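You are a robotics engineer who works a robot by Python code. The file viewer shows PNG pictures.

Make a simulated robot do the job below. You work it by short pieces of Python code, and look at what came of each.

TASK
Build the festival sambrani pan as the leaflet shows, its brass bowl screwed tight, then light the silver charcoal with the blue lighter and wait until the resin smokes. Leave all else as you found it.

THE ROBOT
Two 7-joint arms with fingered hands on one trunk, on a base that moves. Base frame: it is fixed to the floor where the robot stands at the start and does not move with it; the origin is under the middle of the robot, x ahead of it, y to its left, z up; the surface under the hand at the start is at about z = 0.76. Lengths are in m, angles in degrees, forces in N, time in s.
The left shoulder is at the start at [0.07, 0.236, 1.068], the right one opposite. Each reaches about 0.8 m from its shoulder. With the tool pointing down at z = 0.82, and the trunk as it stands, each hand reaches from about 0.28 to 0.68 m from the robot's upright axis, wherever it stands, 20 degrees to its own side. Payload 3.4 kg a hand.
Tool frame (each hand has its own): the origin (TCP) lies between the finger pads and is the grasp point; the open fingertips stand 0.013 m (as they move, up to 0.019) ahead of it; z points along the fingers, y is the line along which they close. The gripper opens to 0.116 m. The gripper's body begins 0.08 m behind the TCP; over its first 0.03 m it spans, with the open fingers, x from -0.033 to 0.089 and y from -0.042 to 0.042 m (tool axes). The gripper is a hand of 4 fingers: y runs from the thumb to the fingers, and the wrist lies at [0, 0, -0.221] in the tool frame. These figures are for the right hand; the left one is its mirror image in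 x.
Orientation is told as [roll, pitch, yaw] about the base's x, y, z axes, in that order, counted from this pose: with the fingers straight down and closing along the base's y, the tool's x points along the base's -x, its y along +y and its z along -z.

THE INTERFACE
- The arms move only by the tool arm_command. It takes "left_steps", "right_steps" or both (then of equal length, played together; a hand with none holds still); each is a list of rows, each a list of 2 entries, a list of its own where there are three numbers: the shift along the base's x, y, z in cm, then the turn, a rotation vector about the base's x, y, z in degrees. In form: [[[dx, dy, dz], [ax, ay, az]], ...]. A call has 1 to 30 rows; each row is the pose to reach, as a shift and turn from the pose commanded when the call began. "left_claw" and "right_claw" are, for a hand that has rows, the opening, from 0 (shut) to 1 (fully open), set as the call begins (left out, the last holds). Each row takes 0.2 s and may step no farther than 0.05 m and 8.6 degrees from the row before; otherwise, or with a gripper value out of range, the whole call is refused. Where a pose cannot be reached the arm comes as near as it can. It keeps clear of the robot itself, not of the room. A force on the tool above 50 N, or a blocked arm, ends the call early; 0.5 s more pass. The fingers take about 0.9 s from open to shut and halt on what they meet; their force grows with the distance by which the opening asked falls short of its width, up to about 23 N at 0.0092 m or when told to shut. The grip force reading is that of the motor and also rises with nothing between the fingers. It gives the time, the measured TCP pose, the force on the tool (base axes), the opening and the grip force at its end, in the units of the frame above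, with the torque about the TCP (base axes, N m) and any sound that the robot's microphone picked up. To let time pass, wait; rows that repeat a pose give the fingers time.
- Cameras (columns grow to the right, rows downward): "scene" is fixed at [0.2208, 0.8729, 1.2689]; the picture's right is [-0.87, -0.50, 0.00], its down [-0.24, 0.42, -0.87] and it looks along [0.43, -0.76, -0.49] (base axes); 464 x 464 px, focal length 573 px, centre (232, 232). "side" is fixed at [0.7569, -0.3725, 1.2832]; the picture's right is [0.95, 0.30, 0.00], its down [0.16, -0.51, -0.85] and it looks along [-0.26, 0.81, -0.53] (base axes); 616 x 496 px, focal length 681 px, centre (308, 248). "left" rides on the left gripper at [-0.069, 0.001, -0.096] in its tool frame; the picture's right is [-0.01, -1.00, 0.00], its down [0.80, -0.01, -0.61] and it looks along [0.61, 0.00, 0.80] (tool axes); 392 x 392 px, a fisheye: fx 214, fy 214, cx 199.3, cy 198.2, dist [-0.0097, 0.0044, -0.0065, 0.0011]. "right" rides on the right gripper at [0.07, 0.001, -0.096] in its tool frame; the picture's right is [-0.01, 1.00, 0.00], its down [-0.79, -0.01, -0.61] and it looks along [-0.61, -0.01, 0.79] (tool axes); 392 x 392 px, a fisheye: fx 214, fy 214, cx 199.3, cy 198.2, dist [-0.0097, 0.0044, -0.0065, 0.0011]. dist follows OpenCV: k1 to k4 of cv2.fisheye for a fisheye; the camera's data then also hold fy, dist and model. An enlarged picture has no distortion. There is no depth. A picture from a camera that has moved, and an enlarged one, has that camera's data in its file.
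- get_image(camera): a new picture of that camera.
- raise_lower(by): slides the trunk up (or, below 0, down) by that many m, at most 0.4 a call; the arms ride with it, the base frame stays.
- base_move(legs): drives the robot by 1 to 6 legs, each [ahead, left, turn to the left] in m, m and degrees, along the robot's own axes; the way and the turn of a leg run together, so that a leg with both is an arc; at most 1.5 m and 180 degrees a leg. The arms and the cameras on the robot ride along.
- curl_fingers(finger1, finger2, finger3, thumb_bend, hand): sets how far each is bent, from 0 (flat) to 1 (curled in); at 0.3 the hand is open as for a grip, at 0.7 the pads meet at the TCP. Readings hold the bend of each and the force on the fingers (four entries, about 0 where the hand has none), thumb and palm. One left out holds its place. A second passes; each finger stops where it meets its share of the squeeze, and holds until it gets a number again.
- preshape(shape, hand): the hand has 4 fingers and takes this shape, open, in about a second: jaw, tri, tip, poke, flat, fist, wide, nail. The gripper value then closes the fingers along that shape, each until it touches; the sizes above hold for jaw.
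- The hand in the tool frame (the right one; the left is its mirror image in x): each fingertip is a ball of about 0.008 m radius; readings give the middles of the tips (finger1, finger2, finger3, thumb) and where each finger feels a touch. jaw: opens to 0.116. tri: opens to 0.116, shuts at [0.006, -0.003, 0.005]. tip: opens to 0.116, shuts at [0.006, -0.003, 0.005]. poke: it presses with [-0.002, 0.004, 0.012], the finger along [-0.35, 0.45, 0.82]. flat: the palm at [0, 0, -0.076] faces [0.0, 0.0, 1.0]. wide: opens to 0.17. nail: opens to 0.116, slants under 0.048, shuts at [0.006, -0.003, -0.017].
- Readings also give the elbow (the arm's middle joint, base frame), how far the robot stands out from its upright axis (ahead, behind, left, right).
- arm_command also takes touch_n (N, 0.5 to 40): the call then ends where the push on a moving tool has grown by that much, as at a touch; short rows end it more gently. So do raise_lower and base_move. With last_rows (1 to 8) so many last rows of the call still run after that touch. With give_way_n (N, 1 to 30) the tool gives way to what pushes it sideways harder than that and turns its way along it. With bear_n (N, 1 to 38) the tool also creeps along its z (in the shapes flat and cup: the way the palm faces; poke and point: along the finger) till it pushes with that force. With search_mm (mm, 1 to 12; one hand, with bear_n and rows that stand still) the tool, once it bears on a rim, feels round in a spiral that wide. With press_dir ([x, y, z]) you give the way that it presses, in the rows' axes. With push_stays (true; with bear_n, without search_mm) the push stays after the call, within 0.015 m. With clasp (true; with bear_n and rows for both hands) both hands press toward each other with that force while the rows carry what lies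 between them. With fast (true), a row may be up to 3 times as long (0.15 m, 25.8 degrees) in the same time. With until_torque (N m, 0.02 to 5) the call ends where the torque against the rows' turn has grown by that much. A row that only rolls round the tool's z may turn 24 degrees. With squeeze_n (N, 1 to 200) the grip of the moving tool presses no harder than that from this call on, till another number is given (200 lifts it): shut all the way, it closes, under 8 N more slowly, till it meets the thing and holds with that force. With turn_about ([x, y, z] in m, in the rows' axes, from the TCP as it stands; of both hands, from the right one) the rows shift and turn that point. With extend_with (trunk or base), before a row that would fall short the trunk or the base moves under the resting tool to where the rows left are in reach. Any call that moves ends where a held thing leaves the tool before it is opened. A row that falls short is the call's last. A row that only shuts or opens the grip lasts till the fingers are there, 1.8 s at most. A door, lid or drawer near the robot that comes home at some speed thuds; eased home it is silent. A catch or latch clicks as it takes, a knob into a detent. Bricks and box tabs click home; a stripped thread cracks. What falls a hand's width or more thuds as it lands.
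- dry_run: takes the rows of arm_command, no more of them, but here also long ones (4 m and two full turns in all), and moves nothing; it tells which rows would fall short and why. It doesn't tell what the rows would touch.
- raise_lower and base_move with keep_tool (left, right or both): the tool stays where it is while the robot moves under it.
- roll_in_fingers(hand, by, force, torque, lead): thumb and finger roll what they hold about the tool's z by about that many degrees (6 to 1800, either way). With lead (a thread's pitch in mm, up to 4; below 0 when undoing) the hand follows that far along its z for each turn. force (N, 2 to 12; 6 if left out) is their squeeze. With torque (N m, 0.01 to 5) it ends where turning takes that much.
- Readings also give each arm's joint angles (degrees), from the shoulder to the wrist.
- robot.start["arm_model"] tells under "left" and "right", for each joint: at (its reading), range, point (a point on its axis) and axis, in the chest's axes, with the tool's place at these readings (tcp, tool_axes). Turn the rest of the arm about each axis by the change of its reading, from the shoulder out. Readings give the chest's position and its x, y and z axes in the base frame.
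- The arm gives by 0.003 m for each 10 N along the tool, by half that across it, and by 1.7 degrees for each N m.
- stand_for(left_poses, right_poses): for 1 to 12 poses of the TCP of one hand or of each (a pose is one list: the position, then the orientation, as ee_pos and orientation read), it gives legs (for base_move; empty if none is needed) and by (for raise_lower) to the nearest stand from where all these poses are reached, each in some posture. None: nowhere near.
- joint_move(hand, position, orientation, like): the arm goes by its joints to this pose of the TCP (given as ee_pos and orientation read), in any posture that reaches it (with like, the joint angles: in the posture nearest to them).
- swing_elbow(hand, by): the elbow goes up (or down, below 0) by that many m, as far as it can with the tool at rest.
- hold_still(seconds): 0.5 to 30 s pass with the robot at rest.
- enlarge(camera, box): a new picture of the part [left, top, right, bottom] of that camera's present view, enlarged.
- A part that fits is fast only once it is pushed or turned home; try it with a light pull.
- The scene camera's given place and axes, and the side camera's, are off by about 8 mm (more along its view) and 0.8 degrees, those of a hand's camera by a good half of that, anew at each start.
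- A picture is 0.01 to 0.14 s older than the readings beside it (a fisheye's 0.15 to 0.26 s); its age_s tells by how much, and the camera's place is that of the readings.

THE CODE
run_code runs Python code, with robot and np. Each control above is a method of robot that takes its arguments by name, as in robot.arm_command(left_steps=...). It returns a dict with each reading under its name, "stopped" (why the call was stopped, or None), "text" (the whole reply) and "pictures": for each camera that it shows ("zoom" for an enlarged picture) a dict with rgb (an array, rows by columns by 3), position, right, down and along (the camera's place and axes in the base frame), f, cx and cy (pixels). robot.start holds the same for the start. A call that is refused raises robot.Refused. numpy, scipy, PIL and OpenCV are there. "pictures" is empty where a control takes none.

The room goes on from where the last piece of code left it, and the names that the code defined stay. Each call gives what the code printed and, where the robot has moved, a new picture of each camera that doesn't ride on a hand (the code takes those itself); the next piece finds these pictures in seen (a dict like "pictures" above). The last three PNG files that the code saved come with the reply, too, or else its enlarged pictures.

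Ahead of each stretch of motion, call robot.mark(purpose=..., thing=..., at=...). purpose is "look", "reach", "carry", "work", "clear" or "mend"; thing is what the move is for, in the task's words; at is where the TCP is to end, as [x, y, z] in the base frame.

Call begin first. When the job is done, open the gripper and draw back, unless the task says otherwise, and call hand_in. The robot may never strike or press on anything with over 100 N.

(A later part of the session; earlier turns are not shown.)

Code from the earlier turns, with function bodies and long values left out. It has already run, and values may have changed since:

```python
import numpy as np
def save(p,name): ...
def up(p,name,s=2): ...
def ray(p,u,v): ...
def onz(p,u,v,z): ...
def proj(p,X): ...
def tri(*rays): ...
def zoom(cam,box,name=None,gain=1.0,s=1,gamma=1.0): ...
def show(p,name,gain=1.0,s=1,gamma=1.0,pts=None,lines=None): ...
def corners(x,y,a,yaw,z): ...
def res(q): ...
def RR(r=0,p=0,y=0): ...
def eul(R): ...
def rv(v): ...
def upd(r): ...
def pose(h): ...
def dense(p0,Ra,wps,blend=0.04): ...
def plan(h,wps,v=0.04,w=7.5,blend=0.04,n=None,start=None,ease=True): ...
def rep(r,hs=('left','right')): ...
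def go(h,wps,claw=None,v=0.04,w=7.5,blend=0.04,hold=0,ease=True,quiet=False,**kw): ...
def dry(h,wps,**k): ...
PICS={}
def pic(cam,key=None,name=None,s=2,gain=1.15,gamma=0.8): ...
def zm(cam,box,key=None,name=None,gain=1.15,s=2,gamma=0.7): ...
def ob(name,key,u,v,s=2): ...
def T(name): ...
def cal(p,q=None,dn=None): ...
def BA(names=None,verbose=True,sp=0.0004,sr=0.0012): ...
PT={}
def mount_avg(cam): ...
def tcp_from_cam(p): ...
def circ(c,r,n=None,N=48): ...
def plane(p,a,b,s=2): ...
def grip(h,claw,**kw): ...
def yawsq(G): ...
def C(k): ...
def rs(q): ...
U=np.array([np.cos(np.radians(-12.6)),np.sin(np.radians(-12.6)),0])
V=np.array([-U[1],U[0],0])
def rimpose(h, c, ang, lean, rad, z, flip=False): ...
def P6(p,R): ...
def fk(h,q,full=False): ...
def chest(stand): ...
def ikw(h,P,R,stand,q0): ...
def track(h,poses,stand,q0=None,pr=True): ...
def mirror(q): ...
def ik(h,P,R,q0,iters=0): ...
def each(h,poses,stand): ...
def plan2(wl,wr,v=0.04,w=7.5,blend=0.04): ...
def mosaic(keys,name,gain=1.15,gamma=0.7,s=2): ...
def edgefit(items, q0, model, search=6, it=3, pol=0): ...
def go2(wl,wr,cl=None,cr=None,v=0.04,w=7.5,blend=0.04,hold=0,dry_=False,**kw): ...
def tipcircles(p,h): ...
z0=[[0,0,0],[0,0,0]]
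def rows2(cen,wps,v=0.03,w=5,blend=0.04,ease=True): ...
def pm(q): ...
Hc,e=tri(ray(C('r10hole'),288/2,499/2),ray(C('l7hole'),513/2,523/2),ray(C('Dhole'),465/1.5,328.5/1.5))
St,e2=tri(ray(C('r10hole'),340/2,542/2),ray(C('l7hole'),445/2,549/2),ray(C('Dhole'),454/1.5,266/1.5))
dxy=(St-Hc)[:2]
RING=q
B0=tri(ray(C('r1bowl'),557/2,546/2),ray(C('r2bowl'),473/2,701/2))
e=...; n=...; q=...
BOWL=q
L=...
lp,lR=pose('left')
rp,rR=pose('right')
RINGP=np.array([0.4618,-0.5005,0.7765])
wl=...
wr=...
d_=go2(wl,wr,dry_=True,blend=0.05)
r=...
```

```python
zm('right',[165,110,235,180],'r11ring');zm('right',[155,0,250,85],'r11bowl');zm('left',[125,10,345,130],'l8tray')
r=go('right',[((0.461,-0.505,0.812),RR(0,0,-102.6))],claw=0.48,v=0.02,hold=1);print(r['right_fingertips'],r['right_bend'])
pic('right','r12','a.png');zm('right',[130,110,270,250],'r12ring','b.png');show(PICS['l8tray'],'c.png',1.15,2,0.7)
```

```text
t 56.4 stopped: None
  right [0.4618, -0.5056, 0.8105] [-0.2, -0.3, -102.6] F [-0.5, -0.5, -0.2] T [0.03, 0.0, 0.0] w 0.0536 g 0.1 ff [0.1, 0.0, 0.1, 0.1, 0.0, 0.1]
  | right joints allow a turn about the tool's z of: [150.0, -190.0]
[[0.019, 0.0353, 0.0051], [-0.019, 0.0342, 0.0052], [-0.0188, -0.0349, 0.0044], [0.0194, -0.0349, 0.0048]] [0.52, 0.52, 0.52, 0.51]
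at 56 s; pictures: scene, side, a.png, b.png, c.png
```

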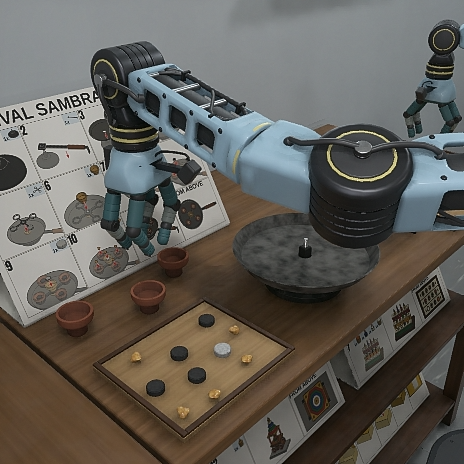

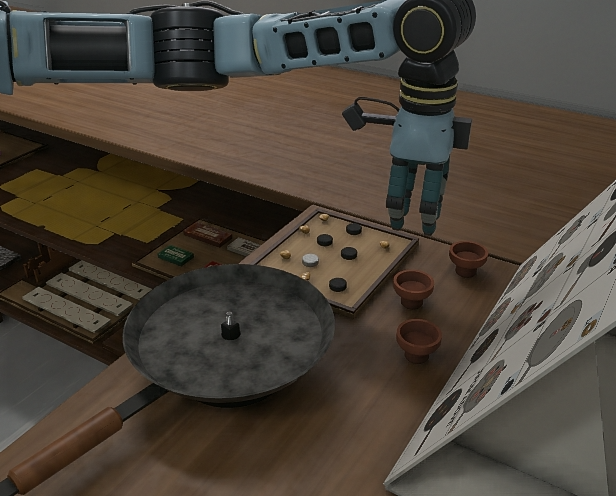

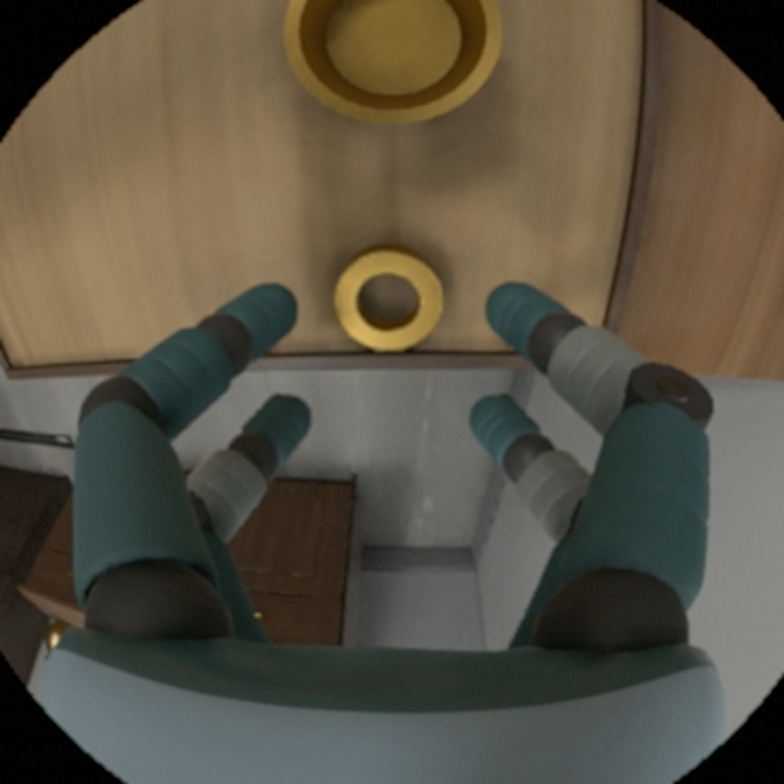

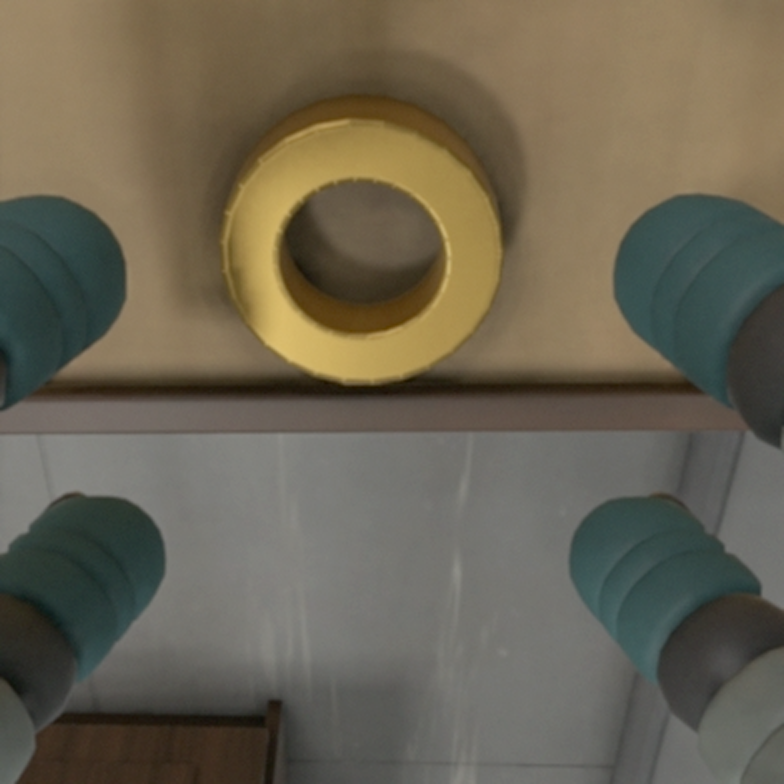

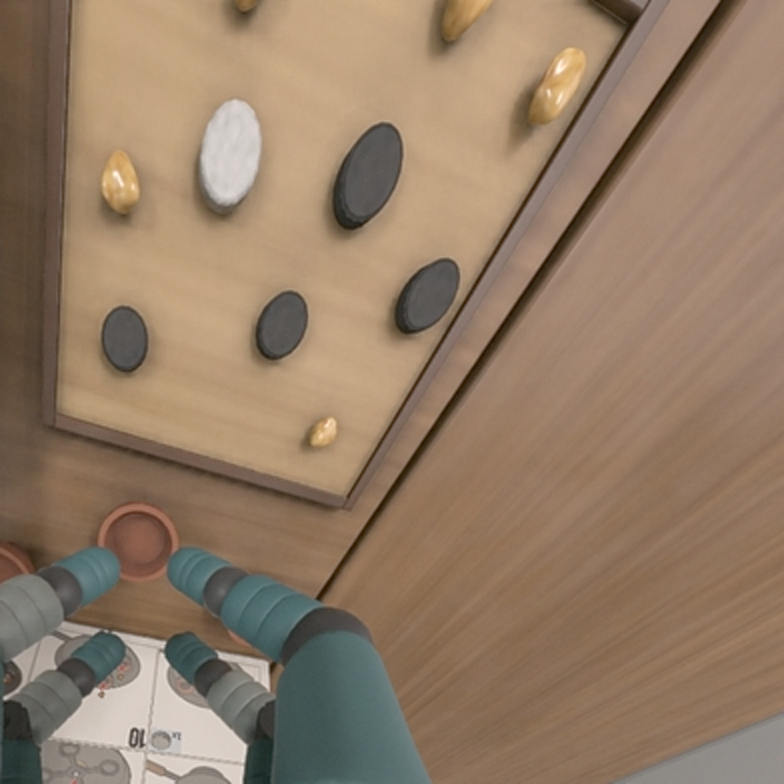

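```python
q,n,e=edgefit([('r11ring',None),('r12ring',None),('r1bowl',None),('r2bowl',None)],[*RINGP,0.018,0.0107],lambda q:[circ(q[:3],q[3],N=40),circ(q[:3],q[4],N=30)],search=8,it=5);print(q,n,e)
q2,n,e=edgefit([('r12ring',None)],[*q[:2],0.018,0.0107],lambda q:[circ([q[0],q[1],0.7765],q[2],N=40),circ([q[0],q[1],0.7765],q[3],N=30)],search=8,it=5);print(q2,n,e)
tp,tR=tcp_from_cam(PICS['r12ring']);rt=tR.T@(np.array([q2[0],q2[1],0.7765])-tp);print(rt,tR.T@(np.array([q2[0],q2[1],0.7765])-pose('right')[0]))
show(C('r12ring'),'a.png',1.15,2,0.7,lines=[circ([q2[0],q2[1],0.7765],q2[2]),circ([q2[0],q2[1],0.7765],q2[3]),circ([q2[0],q2[1],0.7665],q2[2])]+tipcircles('r12ring','right'))
```

```text
[ 0.4609 -0.4987  0.7793  0.0174  0.0106] 207 0.672057670518167
[ 0.4606 -0.4991  0.0177  0.0108] 64 0.4235103624123865
[ 0.0071 -0.0019  0.0337] [ 0.0062 -0.0025  0.034 ]
at 56 s; pictures: a.png
```

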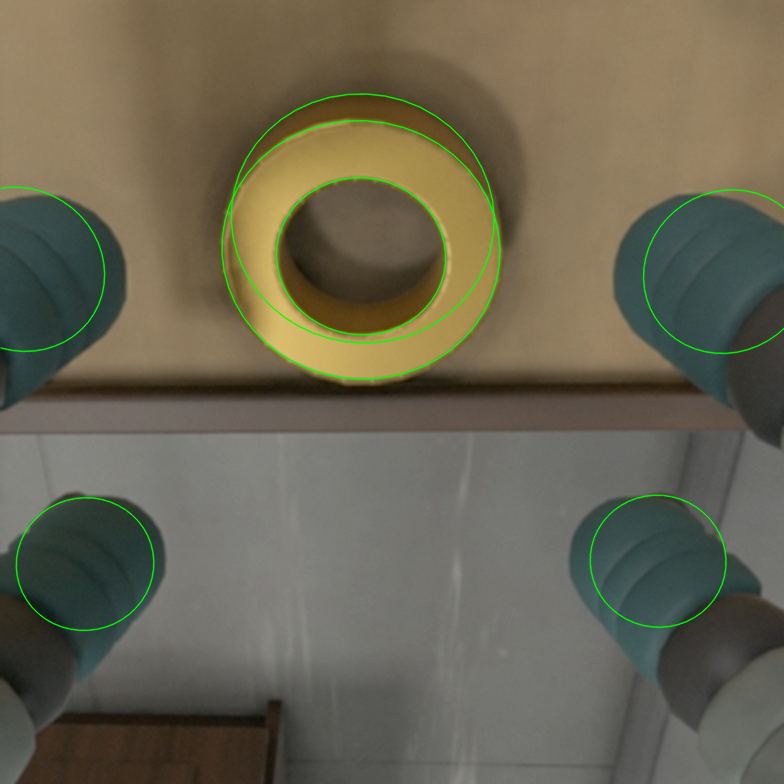

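```python
rp,rR=pose('right')
r=go('right',[(rp+rR@[-0.0122,-0.002,0.016],rR),(rp+rR@[-0.0122,-0.002,0.034],rR)],claw=0.42,v=0.008,blend=0.008,touch_n=1.5)
r=grip('right',0,squeeze_n=10)
zm('right',[130,110,270,250],'r13ring','b.png');
```

```text
t 58.8 stopped: stopped in row 7 (right hand): the force on the tool changed by as much as was asked; the commanded pose now lies on the row's line, as far along as the tool got
  right [0.4567, -0.5165, 0.7822] [-0.2, -0.2, -102.6] F [-0.3, -0.4, -0.1] T [-0.02, -0.03, -0.04] w 0.0484 g 0.1 ff [0.4, 0.0, 0.0, 0.0, 0.0, 0.0]
  | right joints allow a turn about the tool's z of: [150.0, -190.0]
  | stopped in row 7 (right hand): the force on the tool changed by as much as was asked; the commanded pose now lies on the row's line, as far along as the tool got
t 60.3 stopped: None
  right [0.4567, -0.5166, 0.7827] [-0.2, -0.2, -102.6] F [0.3, 0.1, 0.4] T [0.04, -0.07, -0.01] w 0.022 g 0.1 ff [1.6, 0.0, 0.1, 0.0, 0.4, 0.0]
  | right joints allow a turn about the tool's z of: [150.0, -190.0]
  tips [[0.0191, 0.0257, 0.0042], [-0.0191, 0.0116, 0.0054], [-0.0192, -0.0144, 0.005], [0.019, -0.0229, 0.0043]]
at 60 s; pictures: scene, side, b.png
```

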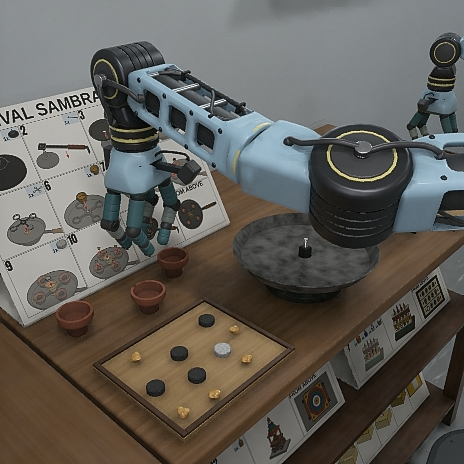

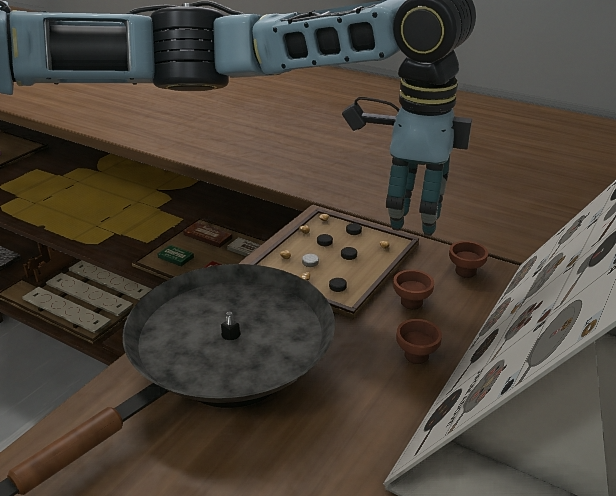

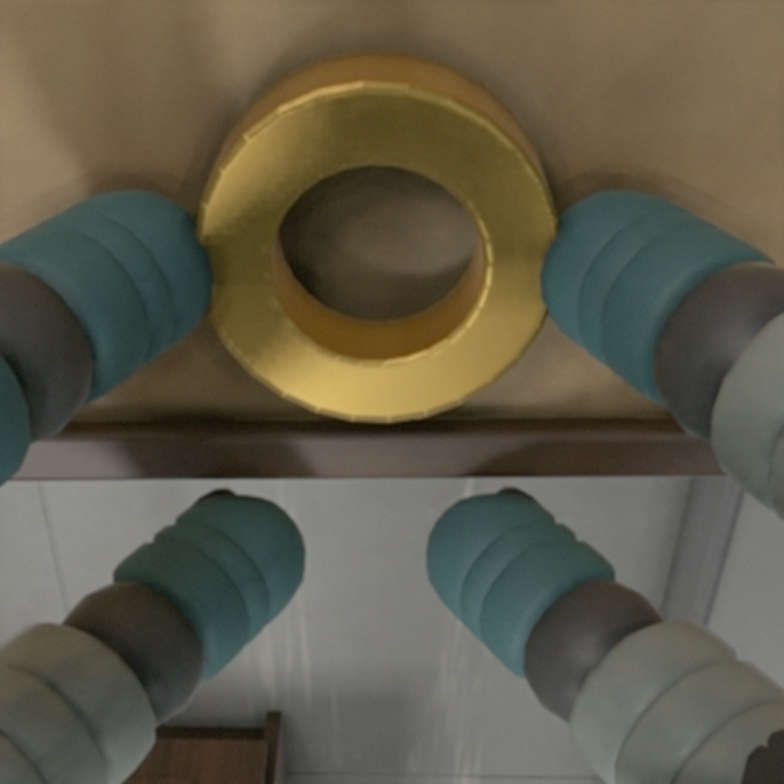

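```python
r=robot.get_image(camera='right');print(r['text'])
```

```text
taken
at 60 s; pictures: none, as the robot has not moved
```

```python
r=upd(robot.hold_still(seconds=0.5));rep(r,('right',));print(r['right_fingertips'],r['right_bend'])
zm('right',[130,110,270,250],'r13ring','b.png');
```

```text
t 60.8 stopped: None
  right [0.4567, -0.5166, 0.7827] [-0.2, -0.2, -102.6] F [0.4, -0.3, 2.0] T [0.04, -0.06, 0.0] w 0.0174 g 6.4 ff [1.8, 0.0, 0.0, 0.0, 0.5, 0.0]
[[0.0191, 0.0257, 0.0042], [-0.0189, 0.0058, 0.0053], [-0.0188, -0.0081, 0.005], [0.019, -0.0229, 0.0043]] [0.58, 0.71, 0.7, 0.6]
at 61 s; pictures: scene, side, b.png
```

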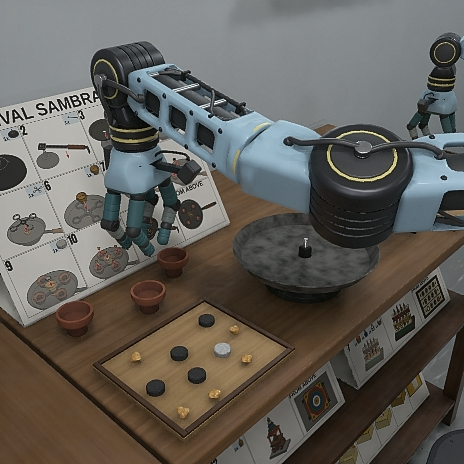

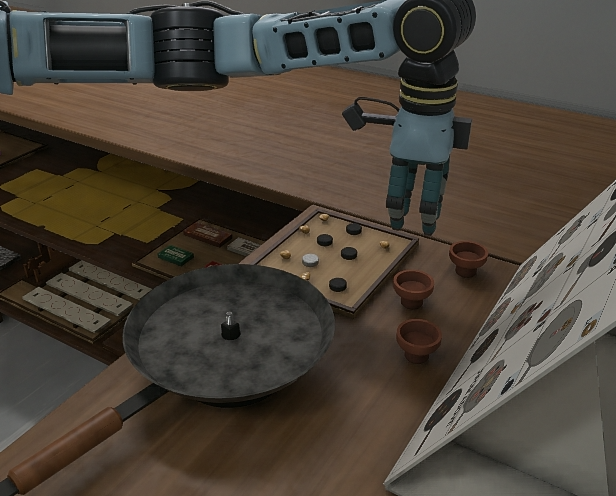

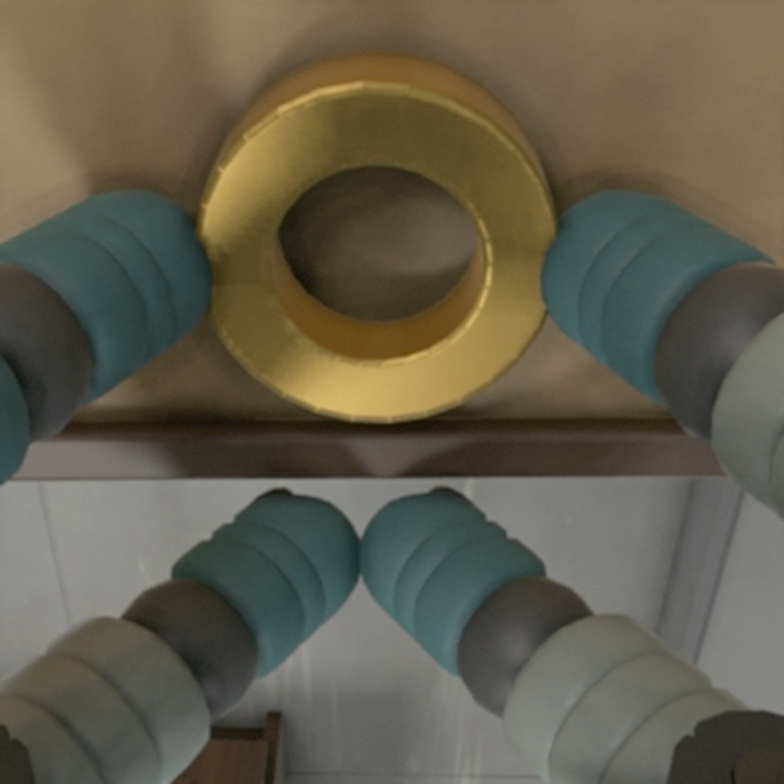

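```python
r=upd(robot.hold_still(seconds=0.5));print(r['text'])
zm('right',[130,110,270,250],'r13ring','b.png');
```

```text
time_s: 61.3
left_ee_pos: [0.6654, 0.3346, 0.885]
left_orientation: [0.1, -0.1, 179.8]
left_ft_force: [0.1, 0.0, 0.3]
left_mean force: [0.14, 0.07, 0.24]
left_torque: [0.01, 0.0, -0.02]
left_gripper_width: 0.0172
left_gripper_force: 0.1
left_shape: jaw
left_bend: [0.64, 0.65, 0.65, 0.64]
left_finger forces: [0.0, 0.1, 0.0, 0.0, 0.0, 0.0]
left_fingertips: [[-0.0195, 0.0157, 0.0045], [0.0185, 0.0151, 0.0052], [0.0187, -0.0159, 0.0043], [-0.0188, -0.0165, 0.0046]]
left_joint angles: [81.3, 35.2, -60.4, 52.2, 69.0, -104.3, -77.6]
left_elbow: [0.3652, 0.3728, 1.0436]
right_ee_pos: [0.4567, -0.5166, 0.7824]
right_orientation: [-0.2, -0.2, -102.6]
right_ft_force: [0.6, -0.8, -0.3]
right_mean force: [0.41, -0.28, 0.8]
right_torque: [0.0, -0.04, 0.0]
right_gripper_width: 0.0174
right_gripper_force: 10.1
right_shape: tip
right_bend: [0.59, 0.72, 0.71, 0.61]
right_finger forces: [10.1, 0.0, 0.0, 0.0, 8.9, 0.0]
right_fingertips: [[0.0189, 0.0235, 0.0046], [-0.0196, 0.0038, 0.0045], [-0.0187, -0.007, 0.0045], [0.0186, -0.0212, 0.0036]]
right_touch: [[0.0193, 0.0187, 0.0058], -, -, [0.0192, -0.0152, 0.0044]]
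right_joint angles: [56.6, 90.8, -67.2, 95.0, 89.2, -79.4, 17.0]
right_elbow: [0.1543, -0.5111, 1.0606]
trunk travel left (down, up): [-0.571, 0.369]
robot x, y, heading: [0.0587, 0.0002, -0.1]
stands out: [0.648, 0.263, 0.444, 0.578]
chest position: [0.0623, -0.0005, 1.0639]
chest axes: [[1.0, 0.0, -0.0027], [0.0, 1.0, 0.0007], [0.0027, -0.0007, 1.0]]
at 61 s; pictures: scene, side, b.png
```

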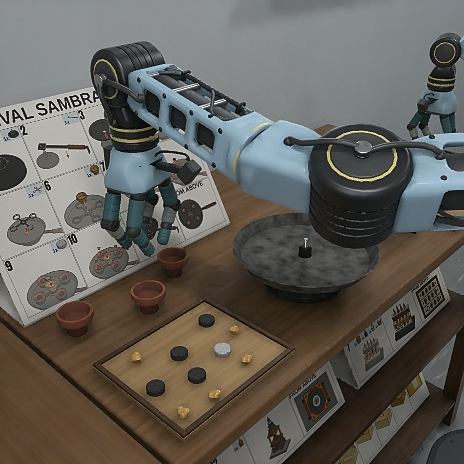

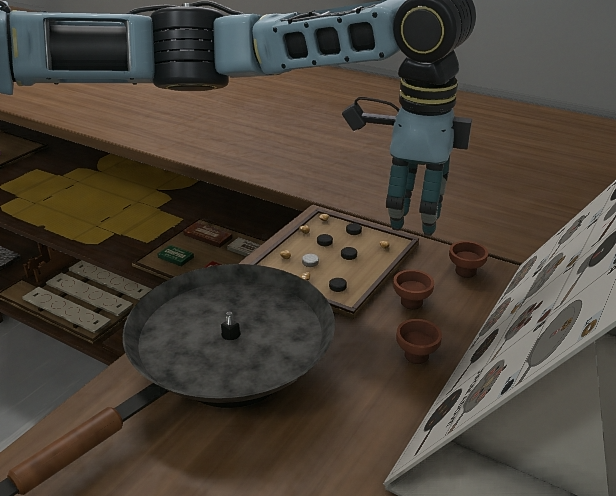

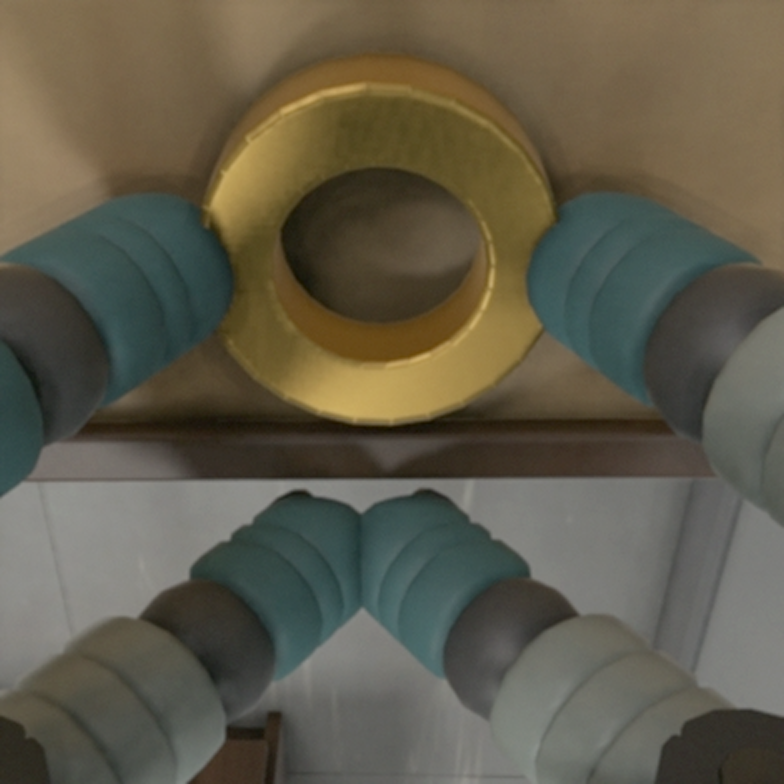

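```python
rp,rR=pose('right')
Rp=RR(0,0,-64)
ring_t=np.array([0.0192,0.0017,0.005])
POST=PT['stud'][:2].copy()
robot.mark(purpose='carry',thing='brass ring',at=list(map(float,np.r_[POST,0.818]-Rp@ring_t)))
r=go('right',[(rp+[0,0,0.012],rR)],v=0.008);print(r['right_touch'],r['right_fingertips'])
zm('right',[130,110,270,250],'r14ring','b.png');
```

```text
t 62.7 stopped: None
  right [0.4562, -0.5179, 0.7941] [-0.2, -0.3, -102.6] F [0.0, 0.5, -0.7] T [0.0, 0.01, -0.02] w 0.0174 g 10.0 ff [9.3, 0.0, 0.0, 0.0, 9.3, 0.1]
  | right joints allow a turn about the tool's z of: [150.0, -190.0]
[[0.0192, 0.0179, 0.0055], None, None, [0.0192, -0.0161, 0.0045]] [[0.0189, 0.0235, 0.0046], [-0.0196, 0.0038, 0.0045], [-0.0187, -0.007, 0.0045], [0.0186, -0.0212, 0.0036]]
at 63 s; pictures: scene, side, b.png
```

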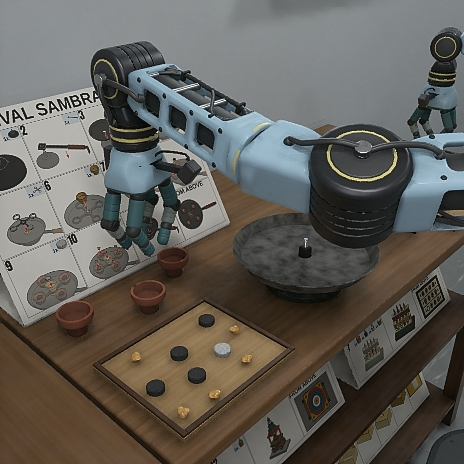

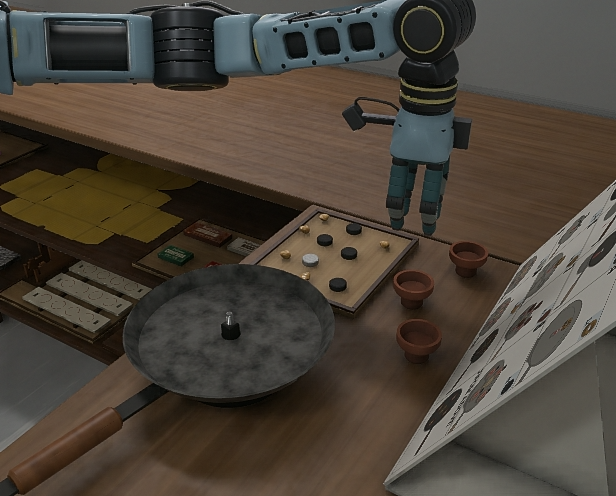

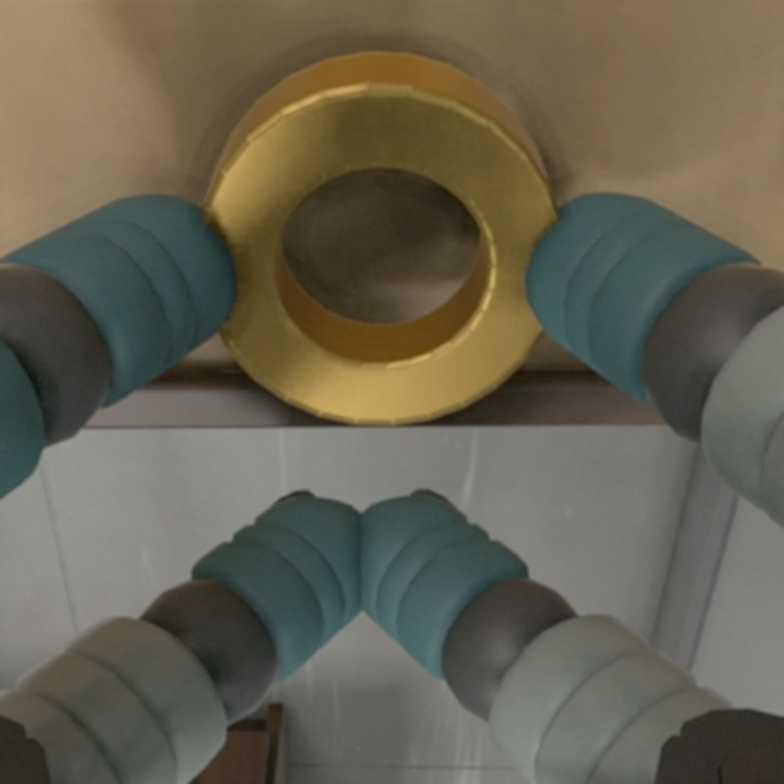

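```python
rp,rR=pose('right')
tgt=np.r_[POST,0.858]-Rp@ring_t
wps=[(rp+[0,0.005,0.07],rR),(tgt+[0,-0.06,0.02],Rp),(tgt,Rp)]
r=go('right',wps,v=0.04);print(r['right_touch'],r['right_joint angles'])
zm('right',[130,90,270,230],'r15ring','a.png');zm('side',[180,260,280,340],'Dring','b.png',s=1.5);zm('scene',[275,200,340,265],'Sring','c.png');
```

```text
t 68.2 stopped: None
  right [0.5109, 0.1332, 0.8625] [0.0, 0.2, -63.9] F [-0.8, -0.4, -1.4] T [0.03, -0.02, 0.01] w 0.0176 g 10.5 ff [10.2, 0.0, 0.0, 0.0, 10.2, 0.1]
  | right joints allow a turn about the tool's z of: [130.0, -210.0]
[[0.0195, 0.0188, 0.0035], None, None, [0.0185, -0.0161, 0.0043]] [85.4, -12.8, -79.3, 61.0, 80.1, -97.7, 46.5]
at 68 s; pictures: scene, side, a.png, b.png, c.png
```

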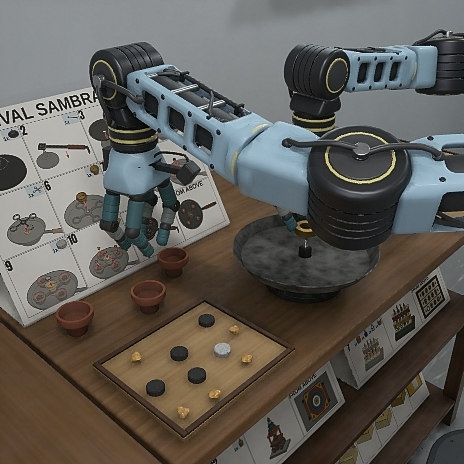

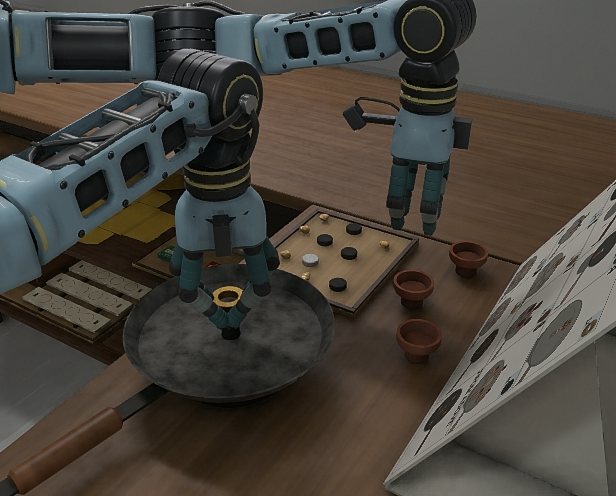

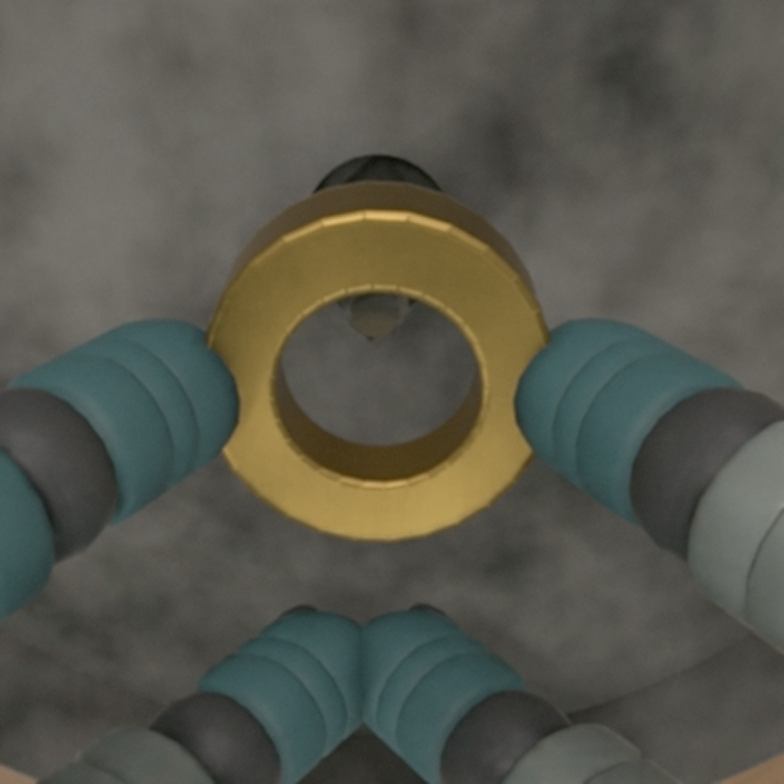

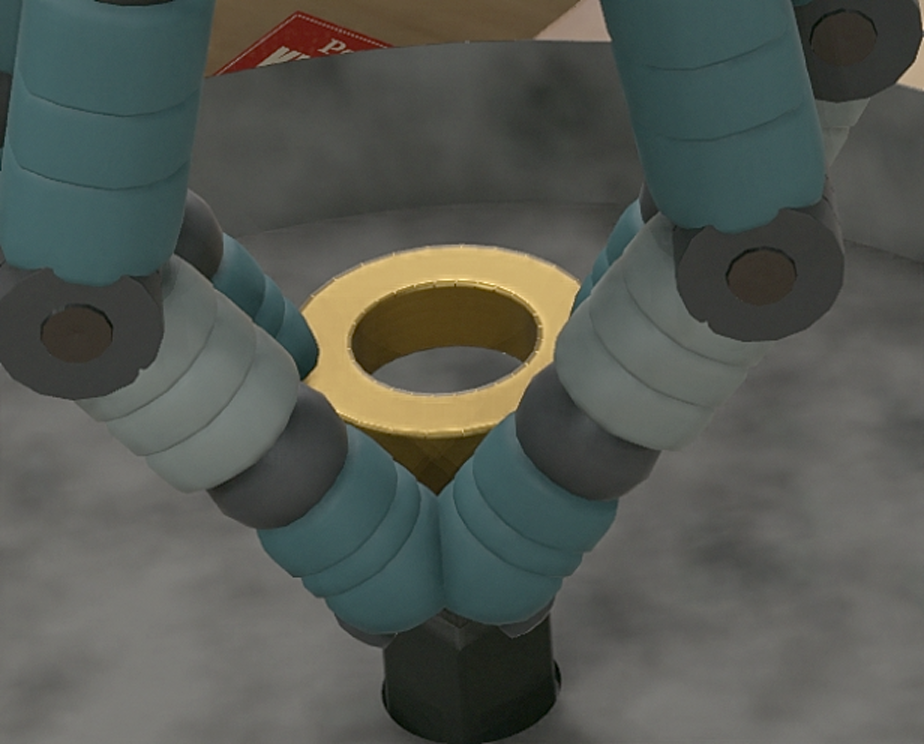

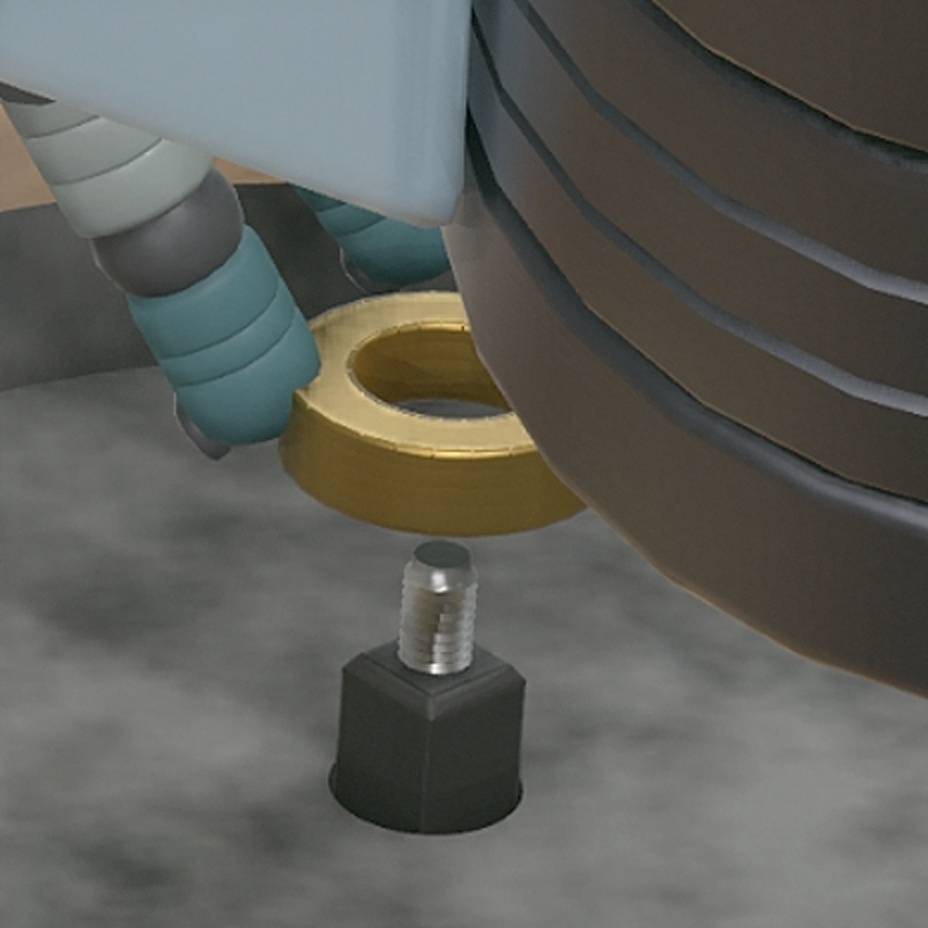

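```python
R0_,e=tri(ray(C('Dring'),445/1.5,339/1.5),ray(C('Sring'),450/2,372/2),ray(C('r15ring'),379/2,387/2));print(R0_,e)
def rm(q):
    n=np.array([q[3],q[4],1]);return [circ(q[:3],0.0107,n,N=40)]
q,n,e=edgefit([('Dring',None),('Sring',lambda u:u[0]<235)],[*R0_,0,0],rm,search=4,it=4);print(q,n,e)
print('stud',onz(C('Sring'),442/2,554/2,PT['stud'][2]),PT['stud'])
show(C('Dring'),'a.png',1.2,1.5,0.7,lines=rm(q));show(C('Sring'),'b.png',1.2,2,0.7,lines=rm(q))
dxy=POST-q[:2];print(dxy)
```

```text
[0.5018 0.1515 0.8599] [0.0003, 0.0006, 0.0006]
[ 0.502   0.1511  0.8603  0.0103 -0.005 ] 53 0.4100155685741052
stud [0.5019 0.1509 0.8381] [0.5021 0.1506 0.8381]
[ 0.0001 -0.0006]
at 68 s; pictures: a.png, b.png
```

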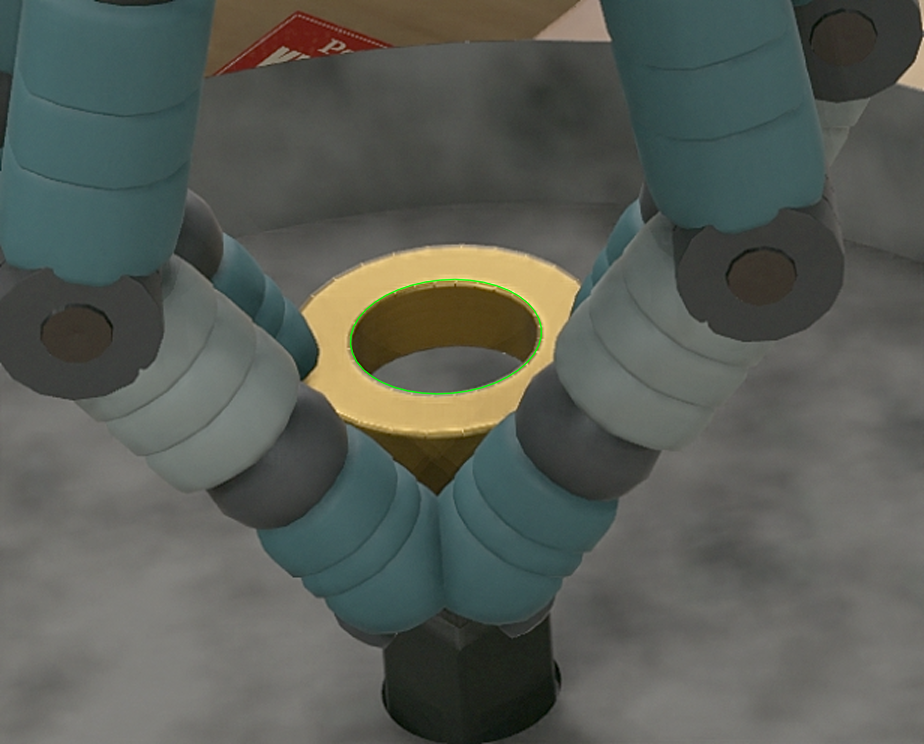

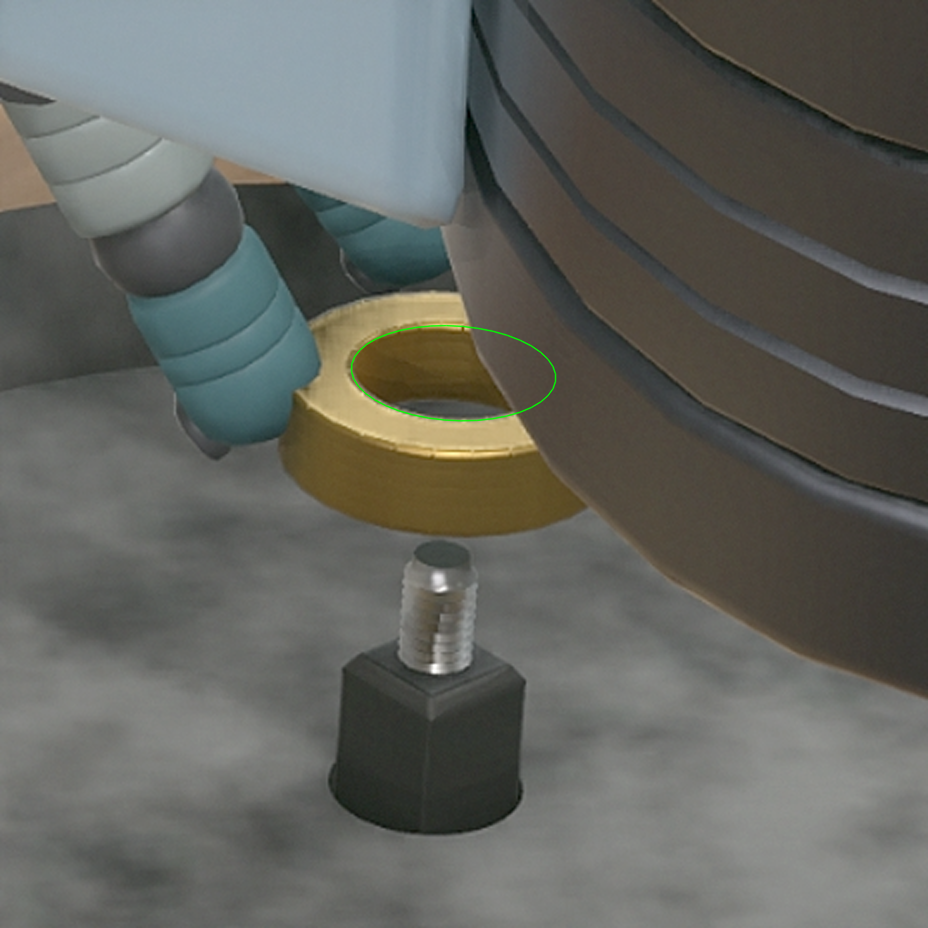

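```python
rp,rR=pose('right')
r=go('right',[(rp+[dxy[0],dxy[1],-0.008],rR),(rp+[dxy[0],dxy[1],-0.044],rR)],v=0.006,blend=0.003,touch_n=2.5);print(r['right_touch'])
zm('right',[130,90,270,230],'r16ring','a.png');zm('scene',[275,215,340,280],'Sring2','c.png');
```

```text
t 70.9 stopped: stopped in row 9 (right hand): the force on the tool changed by as much as was asked; the commanded pose now lies on the row's line, as far along as the tool got
  right [0.5096, 0.133, 0.8225] [0.0, 0.1, -63.9] F [2.0, 0.6, -0.3] T [-0.01, -0.06, -0.02] w 0.0177 g 9.6 ff [11.0, 0.0, 0.1, 0.0, 9.5, 0.0]
  | right joints allow a turn about the tool's z of: [130.0, -210.0]
  | stopped in row 9 (right hand): the force on the tool changed by as much as was asked; the commanded pose now lies on the row's line, as far along as the tool got
[[0.0193, 0.0182, 0.0043], None, None, [0.0189, -0.0161, 0.0044]]
at 71 s; pictures: scene, side, a.png, c.png
```

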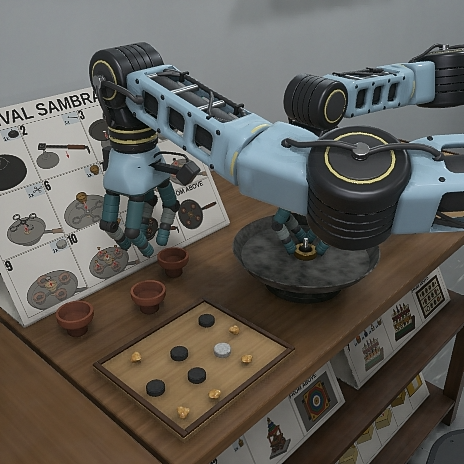

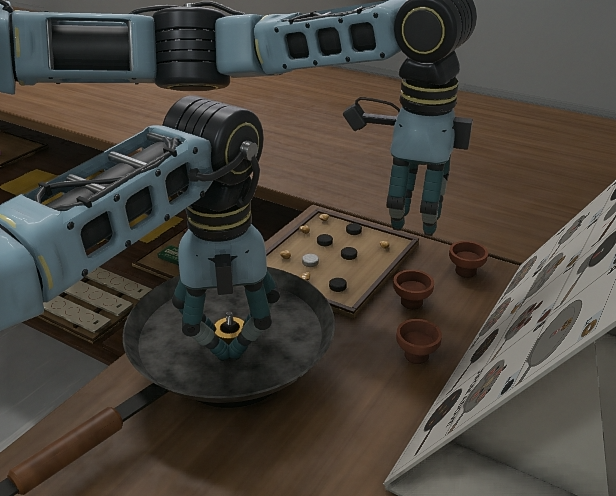

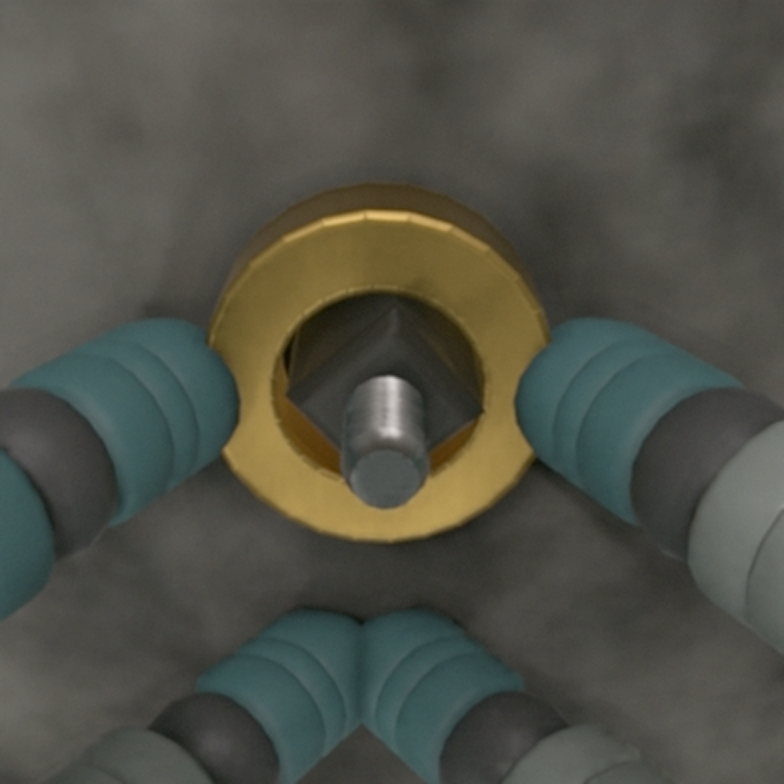

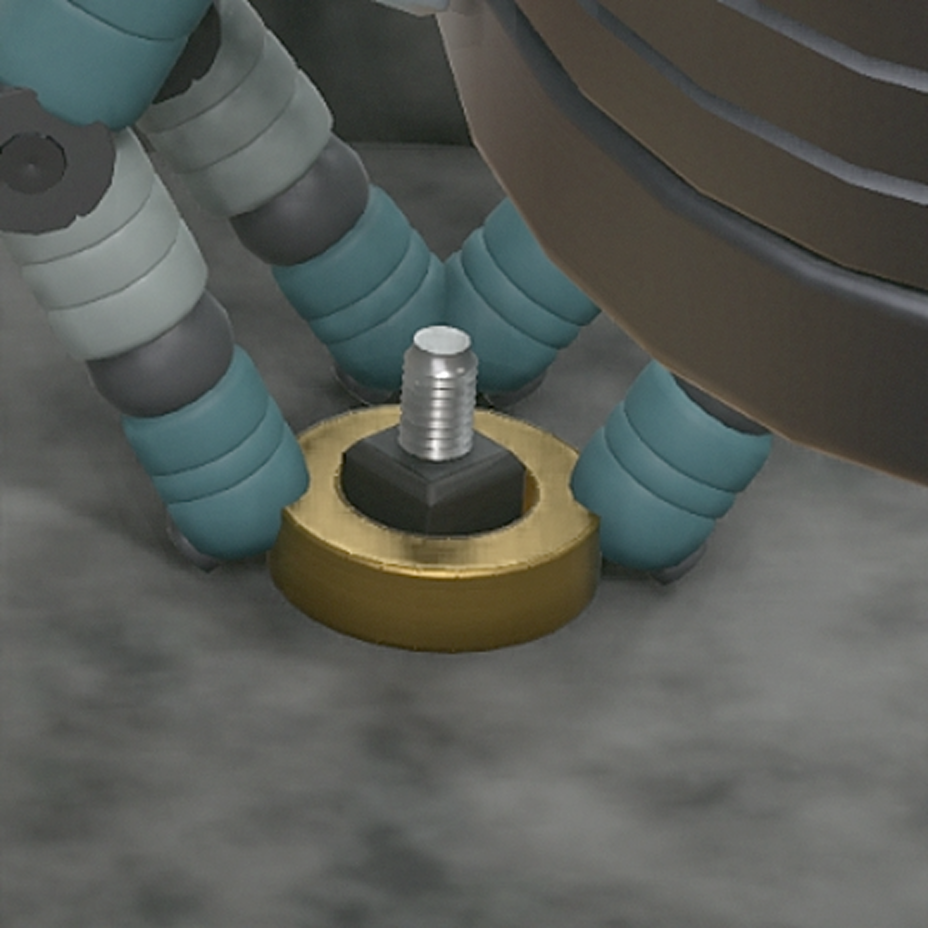

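```python
Cc=np.array([PT['c%d'%i] for i in range(4)]);cc=Cc.mean(0);print(cc,yawsq(Cc))
p=C('r1cross');zc=cc[2]
def uv(X): return np.array([(X-cc)@U,(X-cc)@V]).round(4)
print('rails',[uv(onz(p,u/2,v/2,zc-0.006)) for u,v in [(452,112),(470,123),(176,470),(686,311),(698,322),(372,627)]])
for nm,pts in [('ringA',[(262,175),(440,195),(350,96),(352,272)]),('ringB',[(577,420),(727,415),(655,355),(652,487)]),('ringC',[(81,430),(240,450),(155,377),(165,507)]),('ringD',[(378,612),(511,617),(445,567),(445,667)])]:
    X=np.array([onz(p,u/2,v/2,zc) for u,v in pts]);print(nm,uv(X.mean(0)),np.linalg.norm(X-X.mean(0),axis=1).round(4))
print('hub',[uv(onz(p,u/2,v/2,zc)) for u,v in [(410,375),(468,415),(470,446),(435,488),(402,492),(333,452),(336,421),(372,372)]])
show(PICS['r11bowl'],'a.png',1.15,2,0.7)
```

```text
[ 0.486  -0.2803  0.7842] [np.float64(-10.762547704773695), np.float64(-11.521691190832783), np.float64(-10.982248161661957), np.float64(-13.492219568804643)]
rails [array([-0.075 , -0.0419]), array([-0.0759, -0.0374]), array([ 0.0583, -0.0411]), array([-0.0761,  0.0324]), array([-0.076 ,  0.0369]), array([0.0716, 0.0352])]
ringA [-0.0475 -0.0496] [0.0205 0.0206 0.0204 0.0213]
ringB [-0.0489  0.0461] [0.0205 0.0202 0.0199 0.0219]
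ringC [ 0.0477 -0.049 ] [0.021  0.0214 0.0208 0.0225]
ringD [0.0471 0.0473] [0.0208 0.0208 0.0203 0.0222]
hub [array([-0.0159, -0.0106]), array([-0.0165,  0.0081]), array([-0.0089,  0.0145]), array([0.0091, 0.0158]), array([0.0166, 0.0097]), array([ 0.0183, -0.0123]), array([ 0.0092, -0.0172]), array([-0.0099, -0.0185])]
at 71 s; pictures: a.png
```

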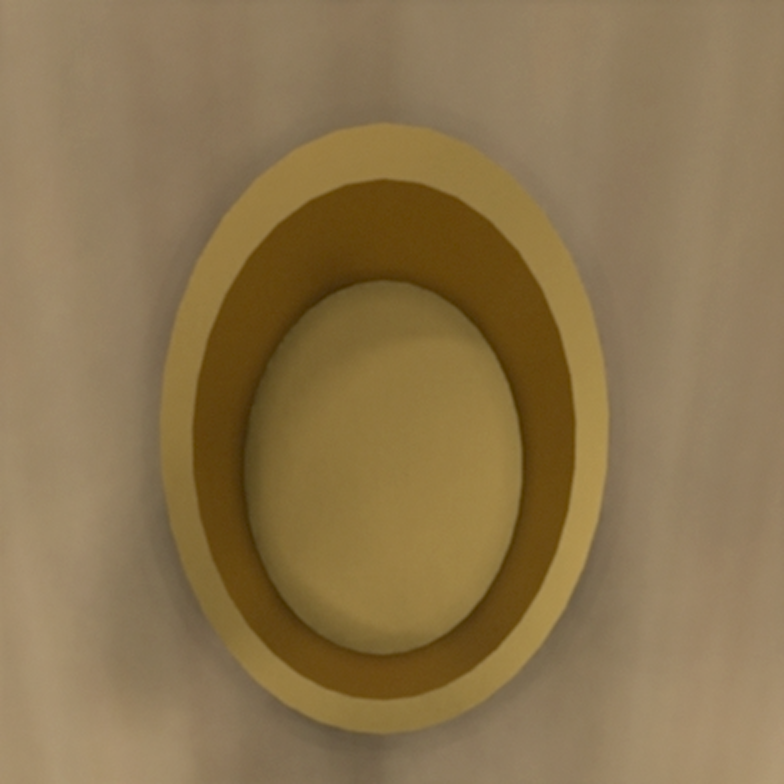

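```python
rp,rR=pose('right')
robot.mark(purpose='clear',thing='brass ring',at=list(map(float,rp+[0,0,0.05])))
r=grip('right',0.42)
FP=np.array([-0.019,0,0.0045])
Rc=RR(0,25,-101.6)
gc=np.array([cc[0],cc[1],0.7825])-Rc@FP
robot.mark(purpose='reach',thing='cross',at=list(map(float,gc)))
r=go('right',[(rp+[0,0,0.06],rR),(gc+[0,0.05,0.075],Rc),(gc+[0,0,0.035],Rc)],v=0.04);print(r['right_joint angles'])
pic('right','r17','a.png');zm('right',[140,120,260,240],'r17hub','b.png');zm('side',[190,290,270,355],'Dring2','c.png',s=1.5);
```

```text
t 72.1 stopped: None
  right [0.5086, 0.132, 0.8231] [0.0, 0.2, -63.9] F [-0.7, -0.5, -0.1] T [-0.01, 0.0, 0.01] w 0.0492 g 0.0 ff [0.1, 0.1, 0.0, 0.0, 0.0, 0.1]
  | right joints allow a turn about the tool's z of: [130.0, -210.0]
  tips [[0.0184, 0.0336, 0.0057], [-0.0184, 0.0325, 0.0051], [-0.0189, -0.0322, 0.0046], [0.0195, -0.033, 0.0051]]
t 75.5 stopped: None
  right [0.4899, -0.2668, 0.8286] [0.3, 24.9, -101.5] F [-0.2, -0.6, 0.0] T [-0.02, 0.03, -0.03] w 0.0486 g 0.1 ff [0.0, 0.1, 0.0, 0.1, 0.1, 0.0]
  | right joints allow a turn about the tool's z of: [130.0, -210.0]
[53.2, 79.4, -56.3, 114.8, 101.1, -72.7, 42.2]
at 75 s; pictures: scene, side, a.png, b.png, c.png
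```

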